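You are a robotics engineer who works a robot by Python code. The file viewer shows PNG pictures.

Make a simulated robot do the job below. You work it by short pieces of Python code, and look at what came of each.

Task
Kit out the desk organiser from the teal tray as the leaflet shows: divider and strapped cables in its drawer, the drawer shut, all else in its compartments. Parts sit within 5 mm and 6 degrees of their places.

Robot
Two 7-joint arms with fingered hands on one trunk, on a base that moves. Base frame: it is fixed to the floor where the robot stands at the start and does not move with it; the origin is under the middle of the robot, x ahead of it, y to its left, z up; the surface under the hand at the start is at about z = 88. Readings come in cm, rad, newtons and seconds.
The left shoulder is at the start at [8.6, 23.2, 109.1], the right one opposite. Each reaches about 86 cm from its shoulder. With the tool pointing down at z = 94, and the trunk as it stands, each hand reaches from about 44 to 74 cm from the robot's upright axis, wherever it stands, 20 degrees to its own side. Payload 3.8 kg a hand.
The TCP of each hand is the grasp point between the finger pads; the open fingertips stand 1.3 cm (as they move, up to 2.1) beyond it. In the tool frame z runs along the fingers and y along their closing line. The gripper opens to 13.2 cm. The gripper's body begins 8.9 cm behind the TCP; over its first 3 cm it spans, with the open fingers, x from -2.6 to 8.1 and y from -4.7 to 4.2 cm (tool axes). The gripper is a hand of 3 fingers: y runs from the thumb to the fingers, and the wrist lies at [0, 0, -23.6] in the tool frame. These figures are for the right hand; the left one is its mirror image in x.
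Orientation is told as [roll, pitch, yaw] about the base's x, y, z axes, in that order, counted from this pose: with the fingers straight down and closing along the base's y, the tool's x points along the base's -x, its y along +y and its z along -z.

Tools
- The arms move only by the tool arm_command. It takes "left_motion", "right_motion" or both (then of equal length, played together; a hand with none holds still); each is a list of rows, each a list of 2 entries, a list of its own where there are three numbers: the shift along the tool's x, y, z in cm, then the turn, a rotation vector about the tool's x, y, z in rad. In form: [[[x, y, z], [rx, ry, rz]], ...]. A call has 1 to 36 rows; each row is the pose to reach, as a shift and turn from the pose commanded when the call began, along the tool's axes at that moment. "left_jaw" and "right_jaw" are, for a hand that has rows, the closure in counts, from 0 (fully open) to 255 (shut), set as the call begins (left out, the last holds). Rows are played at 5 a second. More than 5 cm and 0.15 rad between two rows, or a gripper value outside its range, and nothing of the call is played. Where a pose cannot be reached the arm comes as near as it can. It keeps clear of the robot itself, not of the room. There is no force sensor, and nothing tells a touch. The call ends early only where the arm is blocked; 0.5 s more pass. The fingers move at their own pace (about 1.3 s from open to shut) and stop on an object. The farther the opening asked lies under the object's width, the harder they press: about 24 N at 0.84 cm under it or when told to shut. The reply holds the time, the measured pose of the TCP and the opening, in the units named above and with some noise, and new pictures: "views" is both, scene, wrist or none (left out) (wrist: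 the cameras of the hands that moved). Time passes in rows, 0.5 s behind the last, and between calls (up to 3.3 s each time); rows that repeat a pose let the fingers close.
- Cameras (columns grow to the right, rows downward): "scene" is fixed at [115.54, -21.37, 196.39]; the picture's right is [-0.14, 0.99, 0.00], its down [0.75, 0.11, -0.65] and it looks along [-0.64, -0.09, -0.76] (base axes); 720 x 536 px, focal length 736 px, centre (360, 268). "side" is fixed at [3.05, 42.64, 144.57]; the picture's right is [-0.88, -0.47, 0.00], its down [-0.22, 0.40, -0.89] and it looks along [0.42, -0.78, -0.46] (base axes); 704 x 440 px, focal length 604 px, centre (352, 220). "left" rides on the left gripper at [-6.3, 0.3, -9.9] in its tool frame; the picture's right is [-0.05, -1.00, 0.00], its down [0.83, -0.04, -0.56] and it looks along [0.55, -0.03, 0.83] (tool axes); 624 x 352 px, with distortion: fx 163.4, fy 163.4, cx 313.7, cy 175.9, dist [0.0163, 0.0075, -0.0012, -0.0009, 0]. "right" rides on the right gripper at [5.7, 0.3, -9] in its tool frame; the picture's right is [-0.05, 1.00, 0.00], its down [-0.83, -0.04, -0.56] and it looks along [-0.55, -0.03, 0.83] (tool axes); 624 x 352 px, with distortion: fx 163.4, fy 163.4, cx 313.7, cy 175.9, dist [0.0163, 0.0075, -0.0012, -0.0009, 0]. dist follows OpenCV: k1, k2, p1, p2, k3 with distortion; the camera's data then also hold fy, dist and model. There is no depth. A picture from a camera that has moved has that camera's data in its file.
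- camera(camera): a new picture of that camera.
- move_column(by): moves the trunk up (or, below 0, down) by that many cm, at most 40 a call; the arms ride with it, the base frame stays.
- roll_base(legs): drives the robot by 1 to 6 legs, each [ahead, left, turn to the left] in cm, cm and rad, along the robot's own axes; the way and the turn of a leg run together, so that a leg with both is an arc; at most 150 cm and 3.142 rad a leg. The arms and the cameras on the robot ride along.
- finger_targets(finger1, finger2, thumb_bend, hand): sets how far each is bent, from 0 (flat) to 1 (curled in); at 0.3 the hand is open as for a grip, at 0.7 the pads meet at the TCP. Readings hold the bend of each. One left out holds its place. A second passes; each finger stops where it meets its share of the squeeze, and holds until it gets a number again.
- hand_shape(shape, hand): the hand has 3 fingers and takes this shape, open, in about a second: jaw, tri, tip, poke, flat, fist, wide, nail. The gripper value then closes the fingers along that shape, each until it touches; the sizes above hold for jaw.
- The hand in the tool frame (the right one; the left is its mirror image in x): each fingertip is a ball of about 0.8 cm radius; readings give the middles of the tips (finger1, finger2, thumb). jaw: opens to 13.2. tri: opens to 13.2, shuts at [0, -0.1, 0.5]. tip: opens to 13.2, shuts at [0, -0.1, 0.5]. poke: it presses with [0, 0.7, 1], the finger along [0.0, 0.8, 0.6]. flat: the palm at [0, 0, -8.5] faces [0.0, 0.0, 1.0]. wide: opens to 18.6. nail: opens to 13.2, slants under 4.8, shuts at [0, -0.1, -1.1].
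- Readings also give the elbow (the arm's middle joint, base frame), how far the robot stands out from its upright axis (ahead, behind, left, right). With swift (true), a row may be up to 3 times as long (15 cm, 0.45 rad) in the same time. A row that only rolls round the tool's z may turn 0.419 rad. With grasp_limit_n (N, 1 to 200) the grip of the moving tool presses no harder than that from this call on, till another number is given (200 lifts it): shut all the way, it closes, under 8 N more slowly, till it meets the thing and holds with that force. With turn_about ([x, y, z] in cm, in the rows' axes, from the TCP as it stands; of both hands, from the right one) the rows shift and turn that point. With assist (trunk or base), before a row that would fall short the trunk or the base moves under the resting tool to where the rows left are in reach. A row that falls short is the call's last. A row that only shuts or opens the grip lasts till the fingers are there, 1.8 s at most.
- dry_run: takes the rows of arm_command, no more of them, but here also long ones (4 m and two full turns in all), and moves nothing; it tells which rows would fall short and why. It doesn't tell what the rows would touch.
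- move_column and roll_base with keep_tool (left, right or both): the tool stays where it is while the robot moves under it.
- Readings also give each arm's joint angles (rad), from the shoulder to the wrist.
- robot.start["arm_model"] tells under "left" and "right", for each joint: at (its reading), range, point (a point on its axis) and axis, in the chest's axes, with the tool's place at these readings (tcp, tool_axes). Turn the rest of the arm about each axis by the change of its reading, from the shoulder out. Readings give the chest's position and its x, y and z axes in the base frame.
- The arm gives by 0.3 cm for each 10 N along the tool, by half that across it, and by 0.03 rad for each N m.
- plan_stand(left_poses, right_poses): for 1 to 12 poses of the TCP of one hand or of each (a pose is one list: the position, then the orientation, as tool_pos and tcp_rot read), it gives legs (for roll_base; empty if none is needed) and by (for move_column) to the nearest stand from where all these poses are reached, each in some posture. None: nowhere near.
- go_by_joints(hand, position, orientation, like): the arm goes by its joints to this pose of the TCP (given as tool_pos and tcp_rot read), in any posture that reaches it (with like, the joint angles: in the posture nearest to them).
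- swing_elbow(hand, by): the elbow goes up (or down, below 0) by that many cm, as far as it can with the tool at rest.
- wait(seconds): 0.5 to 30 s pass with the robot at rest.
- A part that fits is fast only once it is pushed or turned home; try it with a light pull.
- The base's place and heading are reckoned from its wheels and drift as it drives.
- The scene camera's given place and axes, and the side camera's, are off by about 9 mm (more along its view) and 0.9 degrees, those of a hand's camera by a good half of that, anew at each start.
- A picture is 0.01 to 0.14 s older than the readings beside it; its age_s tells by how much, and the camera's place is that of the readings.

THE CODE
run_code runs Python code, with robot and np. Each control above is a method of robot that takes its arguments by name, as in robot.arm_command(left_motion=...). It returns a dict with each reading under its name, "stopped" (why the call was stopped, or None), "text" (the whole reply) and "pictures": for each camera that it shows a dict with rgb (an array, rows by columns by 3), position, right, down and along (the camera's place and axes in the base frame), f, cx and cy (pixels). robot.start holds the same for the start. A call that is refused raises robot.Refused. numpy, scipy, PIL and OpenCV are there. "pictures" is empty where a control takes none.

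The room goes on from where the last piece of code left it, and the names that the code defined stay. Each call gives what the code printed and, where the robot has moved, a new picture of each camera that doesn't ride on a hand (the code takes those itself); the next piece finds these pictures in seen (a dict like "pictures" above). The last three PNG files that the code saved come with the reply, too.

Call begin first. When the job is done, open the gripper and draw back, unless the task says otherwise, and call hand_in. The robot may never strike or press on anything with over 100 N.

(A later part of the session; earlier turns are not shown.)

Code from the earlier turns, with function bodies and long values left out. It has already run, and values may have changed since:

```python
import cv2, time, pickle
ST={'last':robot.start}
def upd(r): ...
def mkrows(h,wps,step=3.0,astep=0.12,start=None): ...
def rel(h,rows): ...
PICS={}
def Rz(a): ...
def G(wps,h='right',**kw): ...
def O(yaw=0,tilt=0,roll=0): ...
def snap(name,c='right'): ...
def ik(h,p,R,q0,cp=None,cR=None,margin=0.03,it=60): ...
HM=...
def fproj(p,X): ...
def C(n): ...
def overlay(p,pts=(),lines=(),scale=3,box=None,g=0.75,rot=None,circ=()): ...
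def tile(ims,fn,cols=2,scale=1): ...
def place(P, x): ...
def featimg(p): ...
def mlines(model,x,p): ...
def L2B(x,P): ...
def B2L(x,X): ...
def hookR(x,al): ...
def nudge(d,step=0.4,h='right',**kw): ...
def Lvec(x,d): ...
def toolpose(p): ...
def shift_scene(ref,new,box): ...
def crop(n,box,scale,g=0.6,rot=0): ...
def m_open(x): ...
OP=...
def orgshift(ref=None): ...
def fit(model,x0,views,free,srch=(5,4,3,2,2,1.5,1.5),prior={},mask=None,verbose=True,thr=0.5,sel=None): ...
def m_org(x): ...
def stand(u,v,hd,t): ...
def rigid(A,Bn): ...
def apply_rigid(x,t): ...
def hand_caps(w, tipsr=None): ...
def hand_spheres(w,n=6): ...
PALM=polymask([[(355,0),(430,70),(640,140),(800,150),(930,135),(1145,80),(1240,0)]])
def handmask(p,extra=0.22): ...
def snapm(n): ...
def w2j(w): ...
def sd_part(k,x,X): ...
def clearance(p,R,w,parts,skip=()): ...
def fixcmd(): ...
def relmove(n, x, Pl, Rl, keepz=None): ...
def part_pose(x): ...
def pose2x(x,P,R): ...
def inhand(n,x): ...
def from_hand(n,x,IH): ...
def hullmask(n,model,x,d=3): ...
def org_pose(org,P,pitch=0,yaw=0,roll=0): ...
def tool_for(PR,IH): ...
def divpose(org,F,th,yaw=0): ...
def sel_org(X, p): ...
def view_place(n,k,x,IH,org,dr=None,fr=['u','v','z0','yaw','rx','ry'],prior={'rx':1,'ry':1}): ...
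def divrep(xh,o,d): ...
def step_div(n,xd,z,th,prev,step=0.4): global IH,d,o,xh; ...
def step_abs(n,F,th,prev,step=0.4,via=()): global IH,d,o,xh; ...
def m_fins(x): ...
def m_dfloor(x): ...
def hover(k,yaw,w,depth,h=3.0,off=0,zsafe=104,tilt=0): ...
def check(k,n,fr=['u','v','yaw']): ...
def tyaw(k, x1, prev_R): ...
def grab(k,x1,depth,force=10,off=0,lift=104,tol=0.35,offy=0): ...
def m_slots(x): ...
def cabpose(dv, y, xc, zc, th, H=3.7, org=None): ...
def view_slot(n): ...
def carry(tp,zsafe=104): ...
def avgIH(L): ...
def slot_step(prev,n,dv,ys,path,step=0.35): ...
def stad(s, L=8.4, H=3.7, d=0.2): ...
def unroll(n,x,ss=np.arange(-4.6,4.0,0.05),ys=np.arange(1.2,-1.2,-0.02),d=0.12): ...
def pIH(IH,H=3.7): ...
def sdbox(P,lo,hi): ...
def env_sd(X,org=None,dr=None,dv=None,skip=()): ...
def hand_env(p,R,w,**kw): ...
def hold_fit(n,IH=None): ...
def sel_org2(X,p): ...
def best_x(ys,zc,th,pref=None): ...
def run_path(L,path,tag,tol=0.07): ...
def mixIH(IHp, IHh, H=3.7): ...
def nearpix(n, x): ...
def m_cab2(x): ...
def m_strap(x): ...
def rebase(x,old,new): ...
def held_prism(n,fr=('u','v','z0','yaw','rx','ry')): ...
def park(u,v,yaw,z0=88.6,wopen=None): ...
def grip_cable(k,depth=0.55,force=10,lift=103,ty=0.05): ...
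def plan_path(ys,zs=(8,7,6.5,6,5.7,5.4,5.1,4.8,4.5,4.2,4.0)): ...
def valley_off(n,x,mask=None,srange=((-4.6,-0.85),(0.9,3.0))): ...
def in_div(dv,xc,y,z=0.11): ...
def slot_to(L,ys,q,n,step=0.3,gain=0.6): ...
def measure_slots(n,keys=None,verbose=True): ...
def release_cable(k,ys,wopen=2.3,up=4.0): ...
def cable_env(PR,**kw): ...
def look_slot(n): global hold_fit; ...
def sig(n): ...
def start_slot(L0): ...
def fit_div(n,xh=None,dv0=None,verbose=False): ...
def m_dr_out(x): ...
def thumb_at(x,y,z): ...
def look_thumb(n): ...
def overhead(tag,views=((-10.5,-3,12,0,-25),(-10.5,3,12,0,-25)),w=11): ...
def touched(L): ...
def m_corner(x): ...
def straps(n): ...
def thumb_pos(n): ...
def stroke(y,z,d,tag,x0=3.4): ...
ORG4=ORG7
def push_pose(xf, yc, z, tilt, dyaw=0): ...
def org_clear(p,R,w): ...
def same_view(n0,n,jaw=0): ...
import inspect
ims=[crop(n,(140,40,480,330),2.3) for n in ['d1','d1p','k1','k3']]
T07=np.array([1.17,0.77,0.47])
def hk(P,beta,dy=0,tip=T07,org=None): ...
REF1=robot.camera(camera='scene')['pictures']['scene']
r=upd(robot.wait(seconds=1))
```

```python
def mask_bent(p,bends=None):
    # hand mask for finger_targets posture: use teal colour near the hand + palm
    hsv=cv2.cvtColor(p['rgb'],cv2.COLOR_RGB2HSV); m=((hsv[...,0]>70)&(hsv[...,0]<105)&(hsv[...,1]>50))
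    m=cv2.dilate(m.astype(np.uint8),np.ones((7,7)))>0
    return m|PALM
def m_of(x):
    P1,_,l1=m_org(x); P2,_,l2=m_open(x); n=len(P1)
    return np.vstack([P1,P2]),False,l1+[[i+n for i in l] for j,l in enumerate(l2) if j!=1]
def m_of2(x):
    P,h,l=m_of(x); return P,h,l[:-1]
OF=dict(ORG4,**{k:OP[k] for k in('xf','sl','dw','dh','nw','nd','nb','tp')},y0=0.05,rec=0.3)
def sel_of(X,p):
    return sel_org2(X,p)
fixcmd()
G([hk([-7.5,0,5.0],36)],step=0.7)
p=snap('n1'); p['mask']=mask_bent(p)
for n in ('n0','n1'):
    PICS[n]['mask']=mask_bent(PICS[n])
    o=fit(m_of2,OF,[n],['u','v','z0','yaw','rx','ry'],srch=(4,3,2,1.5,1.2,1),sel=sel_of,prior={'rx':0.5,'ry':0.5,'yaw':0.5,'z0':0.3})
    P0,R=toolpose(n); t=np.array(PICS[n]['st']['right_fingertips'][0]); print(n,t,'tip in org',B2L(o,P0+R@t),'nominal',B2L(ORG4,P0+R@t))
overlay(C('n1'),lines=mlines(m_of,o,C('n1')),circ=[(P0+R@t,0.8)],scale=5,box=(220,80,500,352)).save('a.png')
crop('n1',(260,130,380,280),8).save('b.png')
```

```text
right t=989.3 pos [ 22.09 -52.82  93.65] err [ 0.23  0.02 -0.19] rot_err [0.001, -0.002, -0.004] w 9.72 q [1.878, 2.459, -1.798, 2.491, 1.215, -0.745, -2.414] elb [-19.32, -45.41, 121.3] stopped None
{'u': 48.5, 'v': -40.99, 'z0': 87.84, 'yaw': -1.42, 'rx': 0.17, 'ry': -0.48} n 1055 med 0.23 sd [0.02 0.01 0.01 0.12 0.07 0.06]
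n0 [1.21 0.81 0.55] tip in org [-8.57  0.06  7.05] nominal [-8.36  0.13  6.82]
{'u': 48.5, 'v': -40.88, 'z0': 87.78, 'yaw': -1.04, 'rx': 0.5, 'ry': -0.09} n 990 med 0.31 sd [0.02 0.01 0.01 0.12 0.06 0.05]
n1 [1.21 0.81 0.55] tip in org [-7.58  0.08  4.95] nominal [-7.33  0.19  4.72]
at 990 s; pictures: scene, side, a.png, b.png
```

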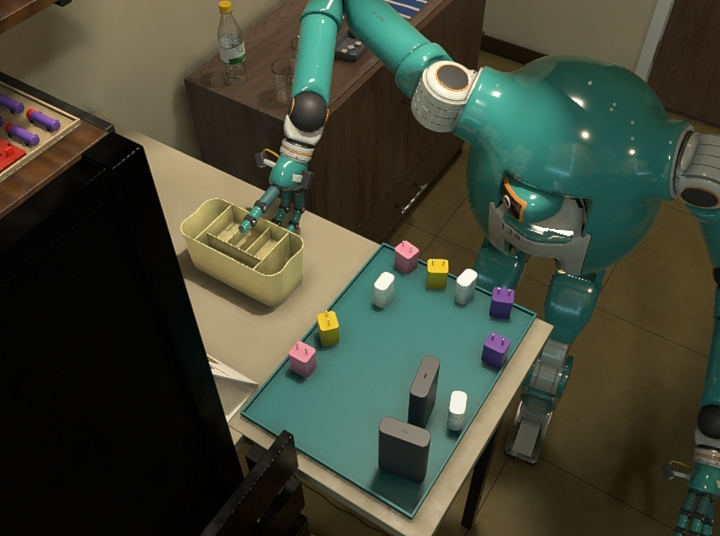

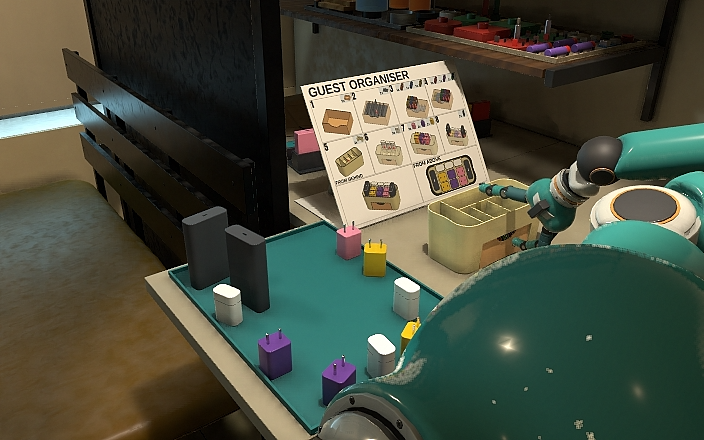

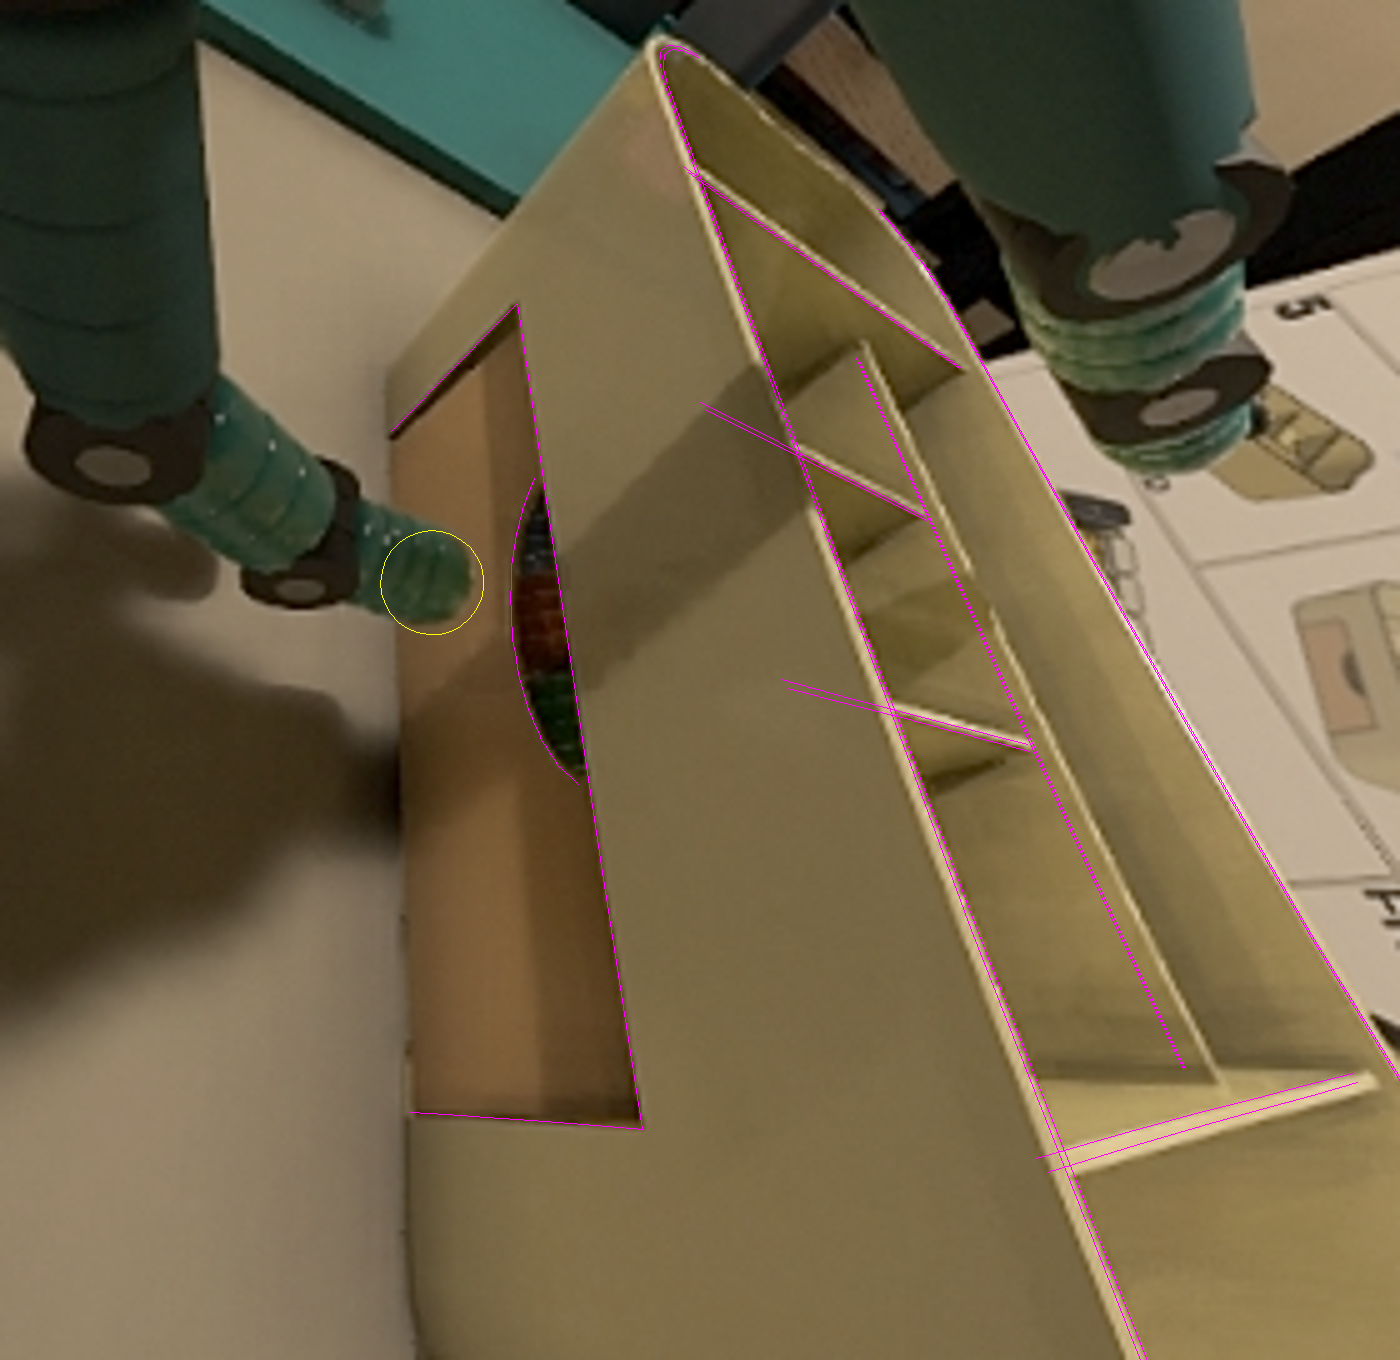

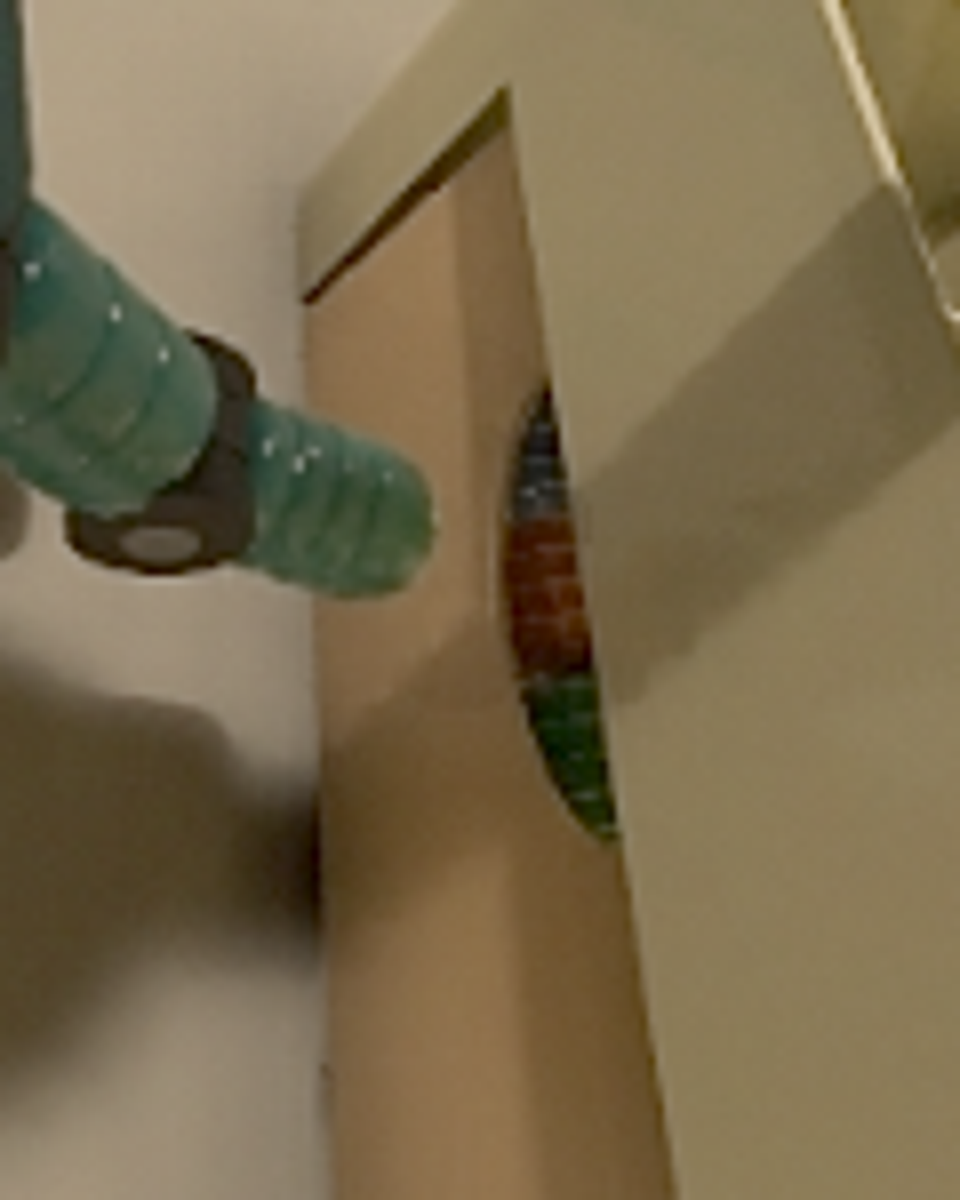

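```python
def edges(model,x,n,free,sr,sel=None,thr=0.5):
    p0=PICS[n]; featimg(p0); p=C(n)
    P,hull,loops=model(x); Pd=[]
    for k in free:
        y=dict(x); y[k]=y.get(k,0)+1e-3; Pd.append(model(y)[0])
    uv,zc=fproj(p,P); Hh,Ww=p['rgb'].shape[:2]; Ls=list(loops)
    if hull:
        hi=cv2.convexHull(uv.astype(np.float32),returnPoints=False).ravel().tolist(); Ls.append(hi+hi[:1])
    segs={(min(a,b),max(a,b)) for L in Ls for a,b in zip(L[:-1],L[1:])}
    I=[];Jx=[];T=[];DT=[]
    for a,b in segs:
        l=np.linalg.norm(P[a]-P[b])
        if l<0.005: continue
        m=int(np.ceil(l/0.14))
        for t in (np.arange(m)+.5)/m: I.append(a);Jx.append(b);T.append(t);DT.append(1/m)
    I=np.array(I);Jx=np.array(Jx);T=np.array(T)[:,None];DT=np.array(DT)
    S=lambda P,dt=0: fproj(p,P[I]*(1-T-dt)+P[Jx]*(T+dt))[0]
    s0,z0=fproj(p,P[I]*(1-T)+P[Jx]*T); tg=S(P,0.001)-s0; ln=np.linalg.norm(tg,axis=1); Wt=np.minimum(ln/0.001*DT/1.5,1.5)
    tg/=ln[:,None]+1e-12; nr=np.c_[-tg[:,1],tg[:,0]]
    ok=(s0[:,0]>3)&(s0[:,0]<Ww-4)&(s0[:,1]>3)&(s0[:,1]<Hh-4)&(z0>2); s0c=np.clip(s0,-50,1000)
    mk=p.get('mask',HM); ii=np.clip(np.round(s0c).astype(int),0,[Ww-1,Hh-1]); ok&=~mk[ii[:,1],ii[:,0]]
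    if sel is not None: ok&=sel(P[I]*(1-T)+P[Jx]*T,p,x)
    ds=np.arange(-sr-0.5,sr+0.51,0.25)
    Q=(s0c[:,None]+ds[None,:,None]*nr[:,None]).astype(np.float32)
    F_=cv2.remap(p['_f'],Q[...,0],Q[...,1],cv2.INTER_CUBIC)
    g=np.linalg.norm(F_[:,4:]-F_[:,:-4],axis=2); dd=ds[2:-2]
    lm=np.zeros_like(g,bool); lm[:,1:-1]=(g[:,1:-1]>=g[:,:-2])&(g[:,1:-1]>=g[:,2:])
    j=np.argmax(g*lm*np.exp(-0.5*(dd/sr)**2),1); ar=np.arange(len(j)); ok&=lm[ar,j]&(g[ar,j]>thr)
    j=np.clip(j,1,len(dd)-2); den=g[ar,j-1]-2*g[ar,j]+g[ar,j+1]
    d=dd[j]+0.25*np.clip(0.5*(g[ar,j-1]-g[ar,j+1])/np.where(abs(den)>1e-9,den,-1),-.5,.5)
    J=np.stack([((S(Q_)-s0)*nr).sum(1)/1e-3 for Q_ in Pd],1)
    return J[ok],d[ok],(Wt*np.minimum(1,g[ar,j]/2))[ok]
POSE=['u','v','z0','yaw','rx','ry']
def fitmv(model,shape,poses,free,srch=(3,2,1.5,1.2,1,1),pp={'u':.25,'v':.25,'z0':.15,'yaw':.4,'rx':.3,'ry':.3},ps=0.3,sel=None):
    sh_=dict(shape); po={n:dict(v) for n,v in poses.items()}; ns=len(free); N=ns+6*len(po)
    for sr in srch:
        Js=[];rs=[];ws=[]
        for i,n in enumerate(po):
            J,r,w=edges(model,{**sh_,**{k:po[n].get(k,0) for k in POSE}},n,free+POSE,sr,sel)
            A=np.zeros((len(r),N)); A[:,:ns]=J[:,:ns]; A[:,ns+6*i:ns+6*i+6]=J[:,ns:]; Js.append(A);rs.append(r);ws.append(w)
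        J=np.vstack(Js);r=np.concatenate(rs);w0=np.concatenate(ws)
        pr=np.r_[[1/ps**2]*ns,[1/pp[k]**2 for n in po for k in POSE]]
        d0=np.r_[[sh_[k]-shape[k] for k in free],[po[n].get(k,0)-poses[n].get(k,0) for n in po for k in POSE]]; dx=np.zeros(N)
        for it in range(6):
            w=w0/(1+((r-J@dx)/(0.3*sr if it else 2*sr))**2)/0.5**2/4
            H=J.T@(J*w[:,None])+np.diag(pr); dx=np.linalg.solve(H,J.T@(w*r)-pr*d0)
        for k,d in zip(free,dx): sh_[k]+=float(d)
        for i,n in enumerate(po):
            for j,k in enumerate(POSE): po[n][k]=po[n].get(k,0)+float(dx[ns+6*i+j])
    print({k:round(sh_[k],2) for k in free},'med',round(float(np.median(abs(r-J@dx))),2),np.sqrt(np.diag(np.linalg.inv(H)))[:ns].round(2))
    for n in po: print(n,[round(po[n][k]-poses[n].get(k,0),2) for k in POSE])
    return sh_,po
def sel3(X,p,x):
    o=B2L(x,p['position']); L=B2L(x,X); t=(-5.4-o[0])/(L[:,0]-o[0]+1e-9); z=o[2]+t*(L[:,2]-o[2])
    hid=(o[0]<-5.4)&(L[:,0]>-5.0)&(z<10.2)&(L[:,2]>7)
    hid|=(L[:,2]<7)&(o[0]>-7)
    return ~hid
vs=['n0','n1','d1p','d0p','s0','d1n','d0n']
for n in vs:
    if 'mask' not in PICS[n]: PICS[n]['mask']=handmask(PICS[n])
OF['t']=0.16
sh1,po1=fitmv(m_of2,OF,{n:{k:ORG4.get(k,0) for k in POSE} for n in vs},['W','L','r','a','b','c','zw','zi','t','xf','sl','dw','dh','y0'],srch=(4,3,2,1.5,1.2,1,1),sel=sel3)
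o={**sh1,**po1['n1']}
P0,R=toolpose('n1'); t=np.array(PICS['n1']['st']['right_fingertips'][0]); print(B2L(o,P0+R@t))
overlay(C('n1'),lines=mlines(m_of,o,C('n1')),circ=[(P0+R@t,0.8)],scale=5,box=(220,80,500,352)).save('a.png')
```

```text
{'W': 10.56, 'L': 22.7, 'r': 2.7, 'a': 6.59, 'b': 2.16, 'c': 1.95, 'zw': 10.04, 'zi': 9.08, 't': 0.0, 'xf': -5.21, 'sl': -0.01, 'dw': 13.31, 'dh': 5.44, 'y0': 0.17} med 0.16 [0.04 0.13 0.1  0.02 0.01 0.02 0.02 0.01 0.   0.07 0.01 0.06 0.03 0.02]
n0 [0.06, -0.1, -0.09, 0.28, 0.17, -0.67]
n1 [0.1, -0.04, -0.22, 0.36, 0.05, -0.1]
d1p [0.24, -0.02, -0.06, -0.04, -0.17, -0.4]
d0p [0.03, 0.02, 0.09, 0.22, -0.19, 0.23]
s0 [0.02, 0.02, 0.08, 0.21, -0.17, 0.23]
d1n [0.22, 0.02, -0.12, 0.03, -0.23, -0.39]
d0n [-0.14, 0.08, 0.05, 0.19, -0.13, 0.22]
[-7.42  0.28  4.95]
at 990 s; pictures: a.png
```

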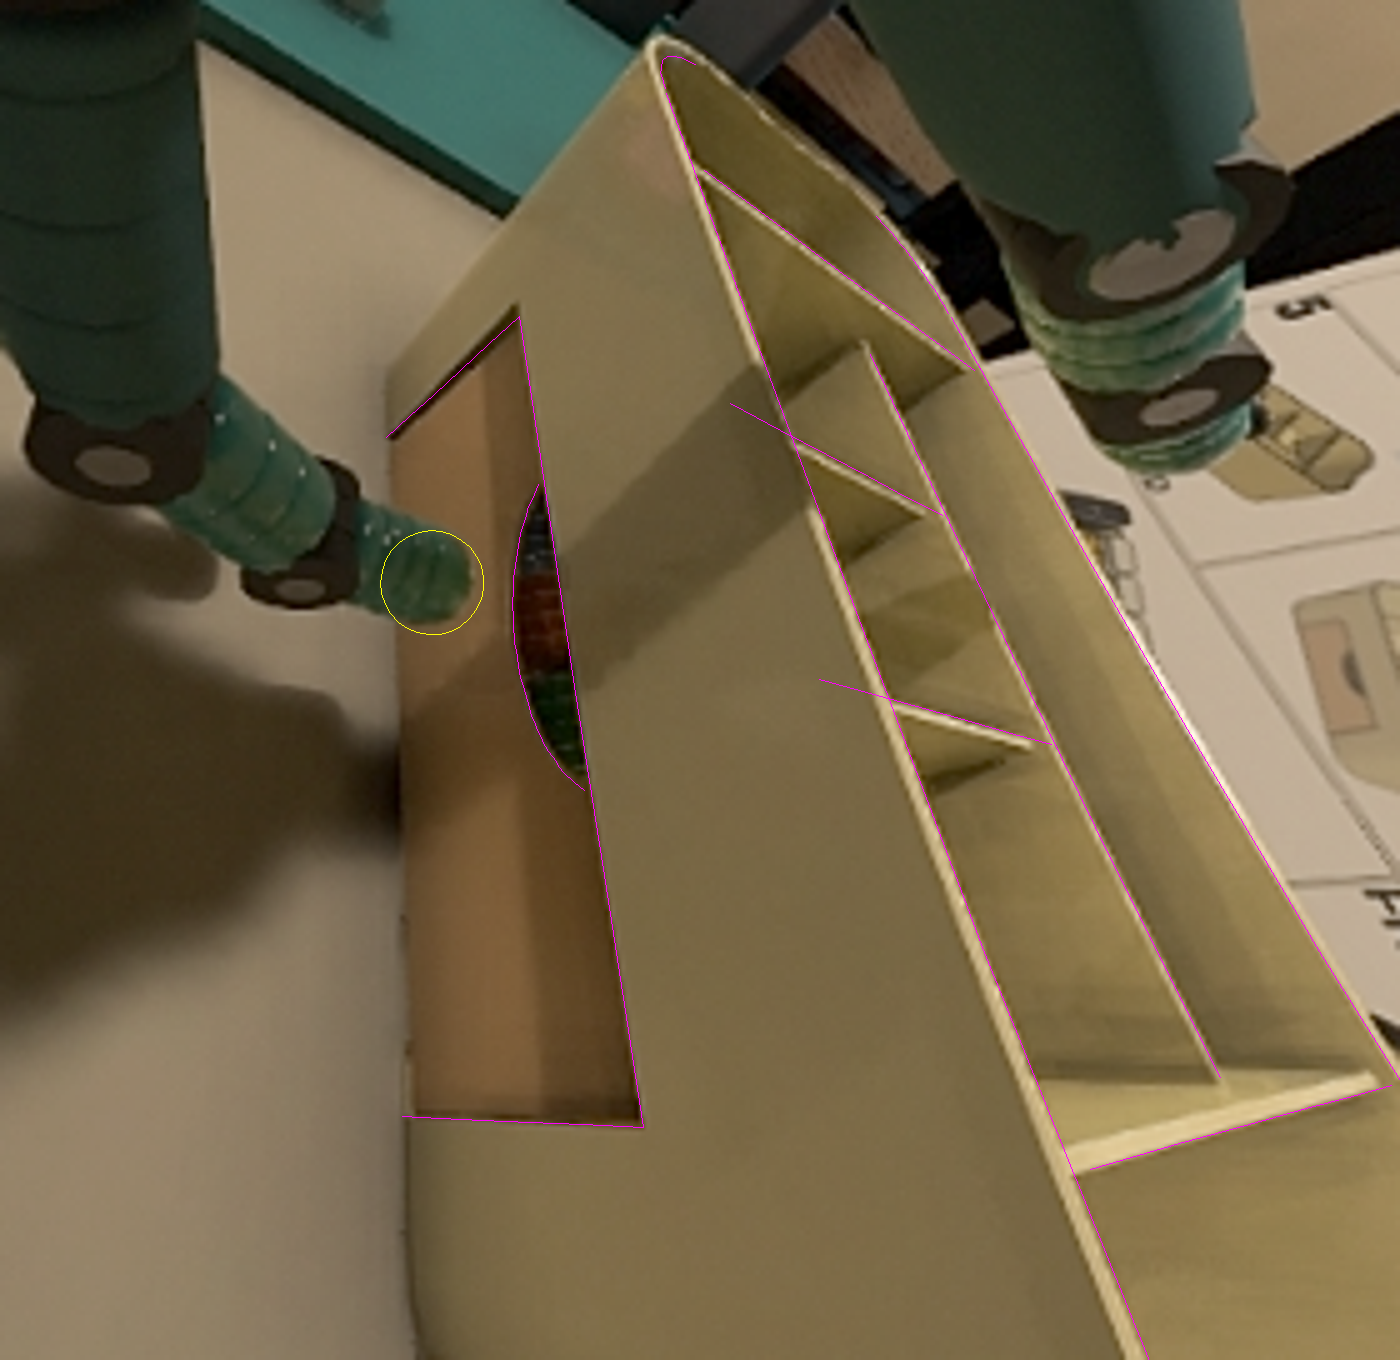

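```python
def m_ridge(x):
    P=[];loops=[]
    def seg(*pts): i=len(P); P.extend(pts); loops.append(list(range(i,i+len(pts))))
    a=x['a']; b=x['b']; c=x['c']; W=x['W']/2; Lh=x['L']/2; r=x['r']
    seg([W,Lh-r,x['zr']],[W,-Lh+r,x['zr']]); seg([-W,Lh-r,x['zr']],[-W,-Lh+r,x['zr']])
    for s_ in (1,-1):
        seg([W-.5,s_*a,x['zw']],[-W+.5,s_*a,x['zw']]); seg([c-.4,s_*b,x['zi']],[-W+.6,s_*b,x['zi']]); seg([W-r,s_*Lh,x['zr']],[r-W,s_*Lh,x['zr']])
    seg([c,a-.4,x['zc']],[c,-a+.4,x['zc']])
    for sx in (1,-1):
        for sy in (1,-1): seg(*[[sx*(W-r+r*np.cos(t)),sy*(Lh-r+r*np.sin(t)),x['zr']] for t in np.linspace(0,1.57,8)])
    return place(np.array(P),x),False,loops
def ridges(model,x,n,free,sr,sel=None,thr=3.0,tw=0.2):
    p0=PICS[n]; p=C(n)
    if '_g' not in p0: p0['_g']=cv2.GaussianBlur(cv2.cvtColor(p0['rgb'],cv2.COLOR_RGB2GRAY).astype(np.float32),(0,0),0.5)
    P,hull,loops=model(x); Pd=[]
    for k in free:
        y=dict(x); y[k]=y.get(k,0)+1e-3; Pd.append(model(y)[0])
    Hh,Ww=p['rgb'].shape[:2]
    I=[];Jx=[];T=[];DT=[]
    for a,b in [(a,b) for L in loops for a,b in zip(L[:-1],L[1:])]:
        l=np.linalg.norm(P[a]-P[b])
        if l<0.005: continue
        m=int(np.ceil(l/0.14))
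        for t in (np.arange(m)+.5)/m: I.append(a);Jx.append(b);T.append(t);DT.append(1/m)
    I=np.array(I);Jx=np.array(Jx);T=np.array(T)[:,None];DT=np.array(DT)
    S=lambda P,dt=0: fproj(p,P[I]*(1-T-dt)+P[Jx]*(T+dt))[0]
    X=P[I]*(1-T)+P[Jx]*T; s0,z0=fproj(p,X); tg=S(P,0.001)-s0; ln=np.linalg.norm(tg,axis=1); Wt=np.minimum(ln/0.001*DT/1.5,1.5)
    tg/=ln[:,None]+1e-12; nr=np.c_[-tg[:,1],tg[:,0]]
    side=np.cross(P[Jx]-P[I],[0,0,1]); side/=np.linalg.norm(side,axis=1)[:,None]
    wp=np.abs(((fproj(p,X+tw*side)[0]-s0)*nr).sum(1)); h=wp/2+1.2
    ok=(s0[:,0]>6)&(s0[:,0]<Ww-7)&(s0[:,1]>6)&(s0[:,1]<Hh-7)&(z0>2); s0c=np.clip(s0,-50,1000)
    mk=p.get('mask',HM); ii=np.clip(np.round(s0c).astype(int),0,[Ww-1,Hh-1]); ok&=~mk[ii[:,1],ii[:,0]]
    if sel is not None: ok&=sel(X,p,x)
    dd=np.arange(-sr-0.25,sr+0.26,0.125)
    def sm(off):
        Q=(s0c[:,None]+(dd[None,:]+off[:,None])[...,None]*nr[:,None]).astype(np.float32); return cv2.remap(p0['_g'],Q[...,0],Q[...,1],cv2.INTER_CUBIC)
    mid=(sm(0*h)+sm(wp/3)+sm(-wp/3))/3; l_,r_=sm(-h),sm(h)
    g=mid-(l_+r_)/2; gm=np.minimum(mid-l_,mid-r_)
    lm=np.zeros_like(g,bool); lm[:,1:-1]=(g[:,1:-1]>=g[:,:-2])&(g[:,1:-1]>=g[:,2:])
    j=np.argmax(g*lm*np.exp(-0.5*(dd/sr)**2),1); ar=np.arange(len(j)); ok&=lm[ar,j]&(gm[ar,j]>thr)&(gm[ar,j]>0.35*g[ar,j])
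    J=np.stack([((S(Q_)-s0)*nr).sum(1)/1e-3 for Q_ in Pd],1)
    return J[ok],dd[j][ok],(Wt*np.minimum(1,gm[ar,j]/12))[ok]
def m_op2(x):
    P,h,l=m_open(x); return P,h,l[:1]
def fitorg(shape,poses,free,srch=(3,2,1.5,1.2,1,1),pp={'u':.25,'v':.25,'z0':.15,'yaw':.4,'rx':.3,'ry':.3},ps=0.3,opening=True,verbose=True):
    sh_=dict(shape); po={n:dict(v) for n,v in poses.items()}; ns=len(free); N=ns+6*len(po)
    for sr in srch:
        Js=[];rs=[];ws=[]
        for i,n in enumerate(po):
            xx={**sh_,**{k:po[n].get(k,0) for k in POSE}}
            for J,r,w in [ridges(m_ridge,xx,n,free+POSE,sr,sel3)]+([edges(m_op2,xx,n,free+POSE,min(sr,2),sel3)] if opening else []):
                A=np.zeros((len(r),N)); A[:,:ns]=J[:,:ns]; A[:,ns+6*i:ns+6*i+6]=J[:,ns:]; Js.append(A);rs.append(r);ws.append(w)
        J=np.vstack(Js);r=np.concatenate(rs);w0=np.concatenate(ws)
        pr=np.r_[[1/ps**2]*ns,[1/pp[k]**2 for n in po for k in POSE]]
        d0=np.r_[[sh_[k]-shape[k] for k in free],[po[n].get(k,0)-poses[n].get(k,0) for n in po for k in POSE]]; dx=np.zeros(N)
        for it in range(6):
            w=w0/(1+((r-J@dx)/(0.4*sr if it else 2*sr))**2)/0.5**2/4
            H=J.T@(J*w[:,None])+np.diag(pr); dx=np.linalg.solve(H,J.T@(w*r)-pr*d0)
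        for k,d in zip(free,dx): sh_[k]+=float(d)
        for i,n in enumerate(po):
            for j,k in enumerate(POSE): po[n][k]=po[n].get(k,0)+float(dx[ns+6*i+j])
    if verbose:
        print({k:round(sh_[k],2) for k in free},'n',len(r),'med',round(float(np.median(abs(r-J@dx))),2),np.sqrt(np.diag(np.linalg.inv(H)))[:ns].round(2))
        for n in po: print(n,[round(po[n][k]-poses[n].get(k,0),2) for k in POSE])
    return sh_,po
OF['zc']=8.8
vs=['n0','n1','d1p','d0p','s0','d1n','d0n','s_12','s_16','m0']
for n in vs:
    if 'mask' not in PICS[n]: PICS[n]['mask']=handmask(PICS[n])
    print(n,B2L(ORG4,C(n)['position']))
sh1,po1=fitorg(OF,{n:{k:ORG4.get(k,0) for k in POSE} for n in vs},['W','L','r','a','b','c','zw','zi','zc','xf','sl','dw','dh','y0'],srch=(4,3,2,1.5,1.2,1,1))
o={**sh1,**po1['n1']}
P0,R=toolpose('n1'); t=np.array(PICS['n1']['st']['right_fingertips'][0]); print(B2L(o,P0+R@t))
overlay(C('n1'),lines=mlines(m_ridge,o,C('n1'))+mlines(m_open,o,C('n1')),circ=[(P0+R@t,0.8)],scale=5,box=(220,80,500,352)).save('a.png')
```

```text
n0 [-15.19  -5.61  15.98]
n1 [-14.15  -5.55  13.88]
d1p [-20.95   0.97  18.41]
d0p [-12.16   1.87  26.7 ]
s0 [-12.17   1.87  26.7 ]
d1n [-21.03   1.    18.28]
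d0n [-12.41   1.91  26.62]
s_12 [-16.62  -0.23  11.33]
s_16 [-16.73  -0.4   11.37]
m0 [-12.05   3.87  24.57]
{'W': 10.84, 'L': 22.66, 'r': 2.68, 'a': 6.71, 'b': 2.24, 'c': 2.15, 'zw': 9.82, 'zi': 8.71, 'zc': 8.98, 'xf': -5.03, 'sl': 0.04, 'dw': 13.25, 'dh': 5.67, 'y0': -0.01} n 5388 med 0.12 [0.04 0.09 0.07 0.03 0.01 0.03 0.02 0.02 0.01 0.06 0.01 0.05 0.03 0.01]
n0 [-0.09, 0.07, -0.12, 0.22, 0.05, -0.02]
n1 [-0.08, 0.14, -0.15, 0.34, 0.01, -0.01]
d1p [-0.03, 0.11, -0.04, 0.11, 0.03, 0.11]
d0p [0.16, 0.1, 0.01, 0.28, -0.14, -0.06]
s0 [0.15, 0.1, 0.0, 0.25, -0.15, -0.06]
d1n [-0.08, 0.15, -0.09, 0.27, -0.03, 0.15]
d0n [-0.02, 0.16, -0.03, 0.24, -0.08, -0.08]
s_12 [0.01, 0.14, -0.13, 0.04, 0.01, 0.06]
s_16 [0.01, 0.06, -0.07, 0.19, 0.07, 0.14]
m0 [0.01, 0.13, -0.02, 0.1, -0.08, 0.2]
[-7.24  0.11  4.87]
at 990 s; pictures: a.png
```

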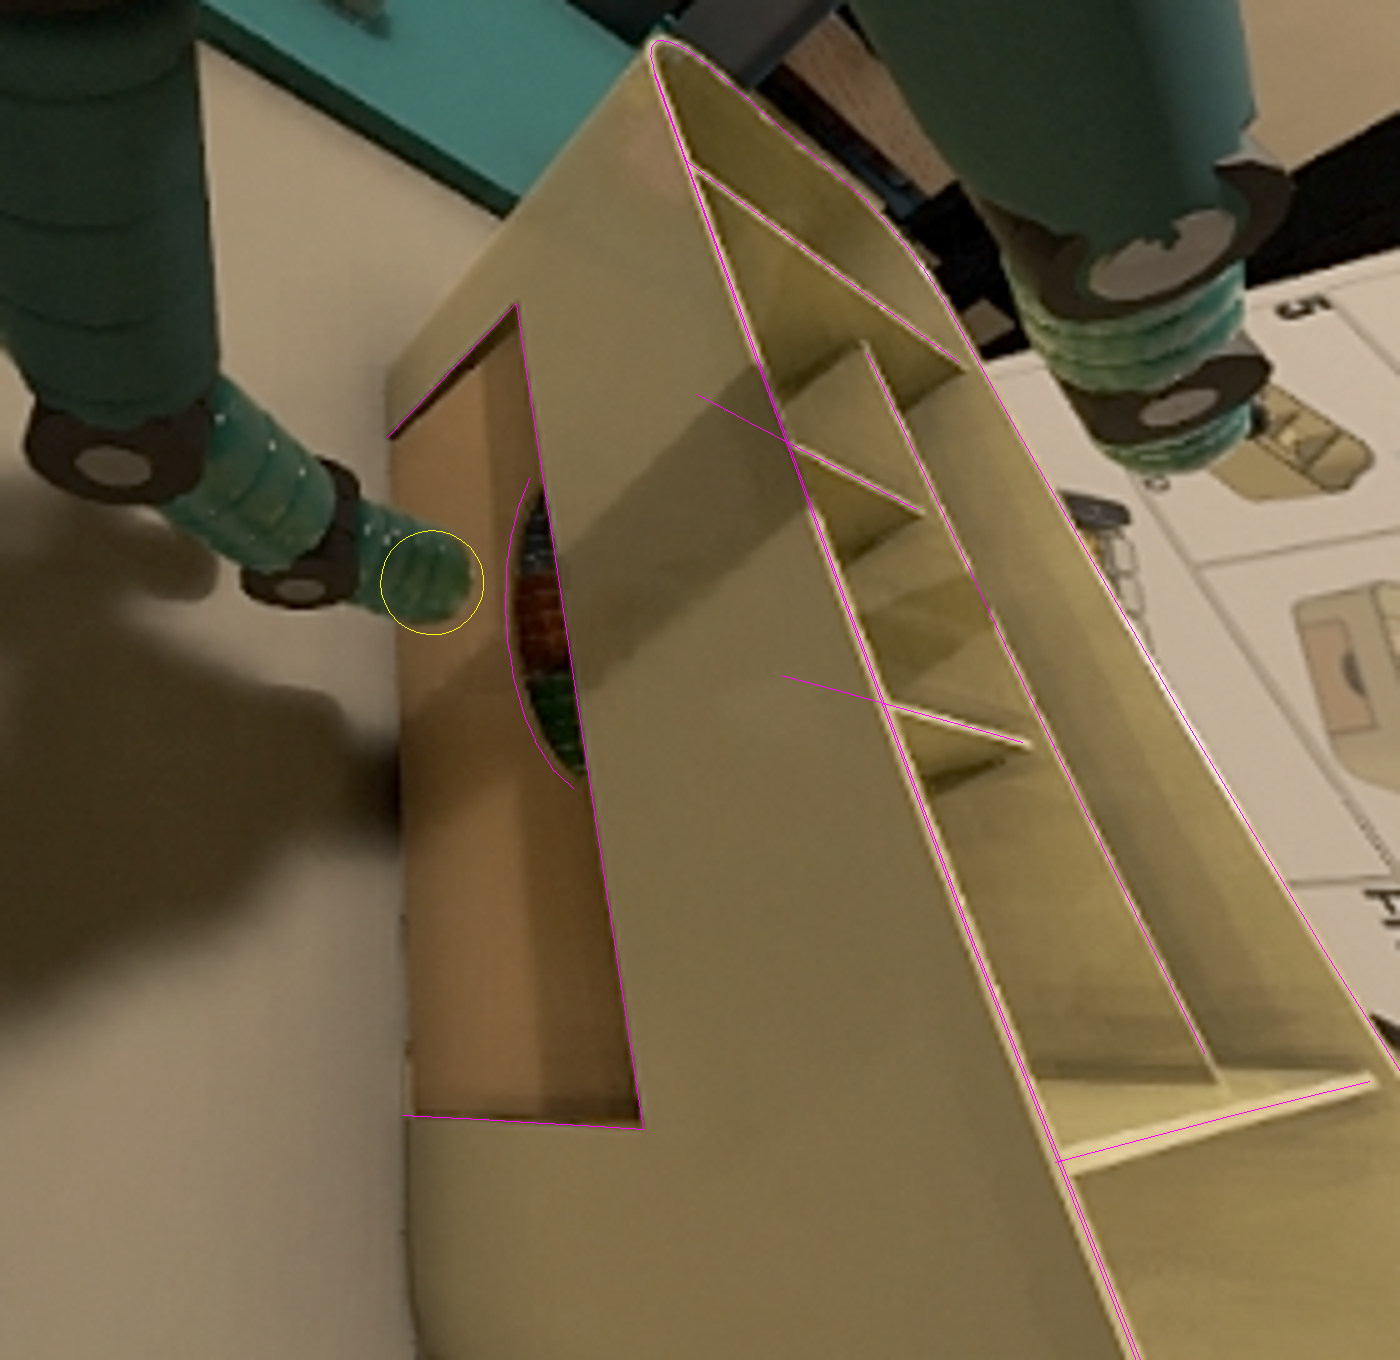

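```python
OS=dict(sh1); OPOSE={k:float(np.mean([po1[n][k] for n in po1])) for k in POSE}; print(OPOSE)
def m_notch(x):
    P,h,l=m_open(x); return P,h,l[2:]
def sel_notch(X,p,x):
    L=B2L(x,X); return (abs(L[:,1])<2.2)
shn,_=fitmv(m_notch,dict(OS,rec=0.45,nb=4.0),{n:po1[n] for n in ['n0','n1','d1p','d1n','s_12','s_16'] if n in('n0','n1','d1p','s_16')},['rec','nb','y0','nw','nd'],srch=(2,1.5,1.2,1),pp={k:0.002 for k in POSE},sel=sel_notch)
ON=dict(shn)
LP={'p':dict(po1['n1'])}
def look_tip(n,ref=None,show=True):
    p=snap(n); p['mask']=mask_bent(p)
    _,po=fitorg(OS,{n:LP['p']},[],srch=(2,1.5,1.2,1),verbose=False,pp={'u':.25,'v':.25,'z0':.1,'yaw':.3,'rx':.2,'ry':.2}); o={**OS,**po[n]}
    p2=dict(p); 
    J,r,w=edges(m_notch,{**ON,**po[n]},n,['rec'],2.0,sel_notch); rec=ON['rec']+(np.sum(J[:,0]*r*w)/np.sum(J[:,0]**2*w) if len(r)>2 else np.nan)
    P0,R=toolpose(n); t=np.array(p['st']['right_fingertips'][0]); T_=B2L(o,P0+R@TF)
    print(n,'tip',T_,'read',t,'org',[round(po[n][k]-LP['p'][k],2) for k in POSE],'rec',round(rec,2),len(r),'scene',orgshift(ref or REF1)[2:])
    return T_,o,crop(n,(275,140,375,280),5)
TF=np.array([1.19,0.79,0.5])
nudge(Lvec(ORG4,[1.1,-0.08,0]),0.4); T_,o,i1=look_tip('n2')
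tile([i1],'a.png',cols=1)
```

```text
{'u': 48.235988195069545, 'v': -41.005029345658336, 'z0': 87.93803867934143, 'yaw': -1.514380144804882, 'rx': -0.0326093715525024, 'ry': 0.0411937808824089}
{'rec': 0.42, 'nb': 3.98, 'y0': -0.1, 'nw': 5.94, 'nd': 2.07} med 0.21 [0.06 0.05 0.04 0.24 0.21]
n0 [-0.0, 0.0, -0.0, -0.0, -0.0, -0.0]
n1 [0.0, 0.0, 0.0, -0.0, -0.0, 0.0]
d1p [0.0, -0.0, 0.0, 0.0, 0.0, 0.0]
s_16 [-0.0, -0.0, -0.0, 0.0, 0.0, -0.0]
n2 tip [-6.04  0.04  4.9 ] read [1.21 0.81 0.55] org [0.03, -0.08, -0.0, -0.02, -0.04, -0.01] rec 0.44 36 scene [-0.04 -0.01]
at 991 s; pictures: scene, side, a.png
```

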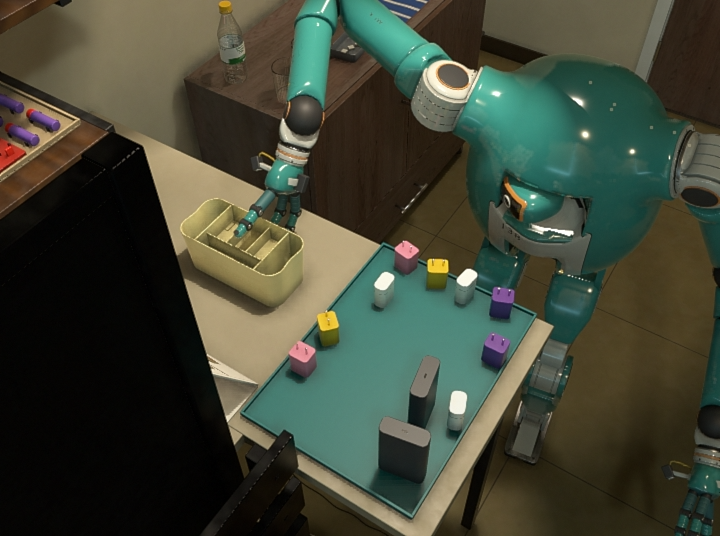

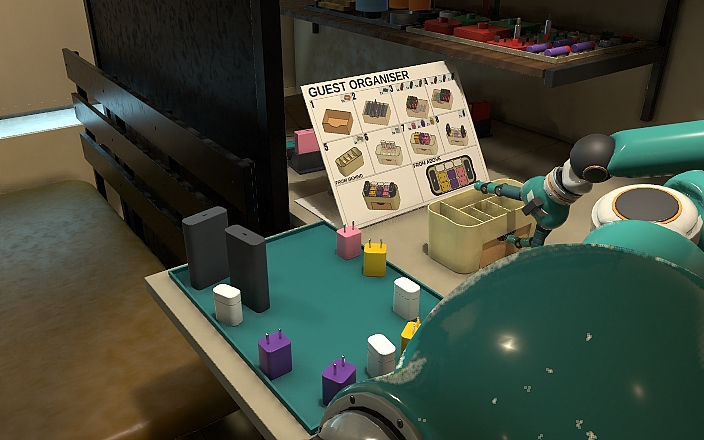

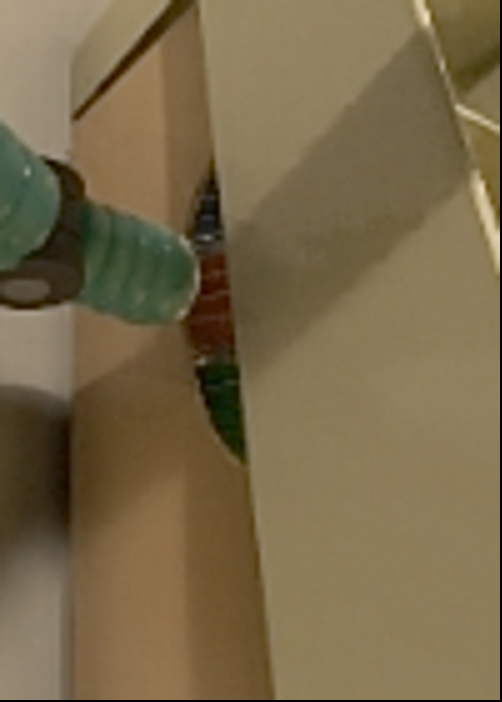

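```python
ims=[]
nudge(Lvec(ORG4,[0.3,-0.1,-0.04]),0.15)
for i in range(5):
    T_,o,im=look_tip(f'n3_{i}'); ims.append(im); s=orgshift(REF1)[2:]
    if np.hypot(*s)>0.2 or T_[0]>-4.9: break
    nudge(Lvec(ORG4,[0.22,0,0]),0.11)
tile(ims,'a.png',cols=3)
```

```text
n3_0 tip [-5.77 -0.09  4.9 ] read [1.21 0.81 0.55] org [-0.01, -0.11, 0.01, -0.11, 0.08, 0.03] rec 0.44 33 scene [-0.04 -0.03]
n3_1 tip [-5.5  -0.02  4.89] read [1.21 0.81 0.55] org [-0.02, -0.13, 0.07, -0.04, 0.01, -0.02] rec 0.43 30 scene [-0.05 -0.03]
n3_2 tip [-5.32 -0.14  4.88] read [1.21 0.81 0.55] org [0.02, 0.04, 0.05, -0.05, 0.03, -0.04] rec 0.39 35 scene [-0.02 -0.04]
n3_3 tip [-5.11 -0.11  4.87] read [1.21 0.81 0.55] org [-0.01, -0.11, -0.04, -0.09, -0.02, -0.03] rec 0.39 33 scene [-0.03 -0.  ]
n3_4 tip [-4.94 -0.1   4.95] read [1.21 0.81 0.55] org [0.05, -0.16, -0.01, -0.03, 0.08, -0.06] rec 0.41 32 scene [-0.08 -0.02]
at 998 s; pictures: scene, side, a.png
```

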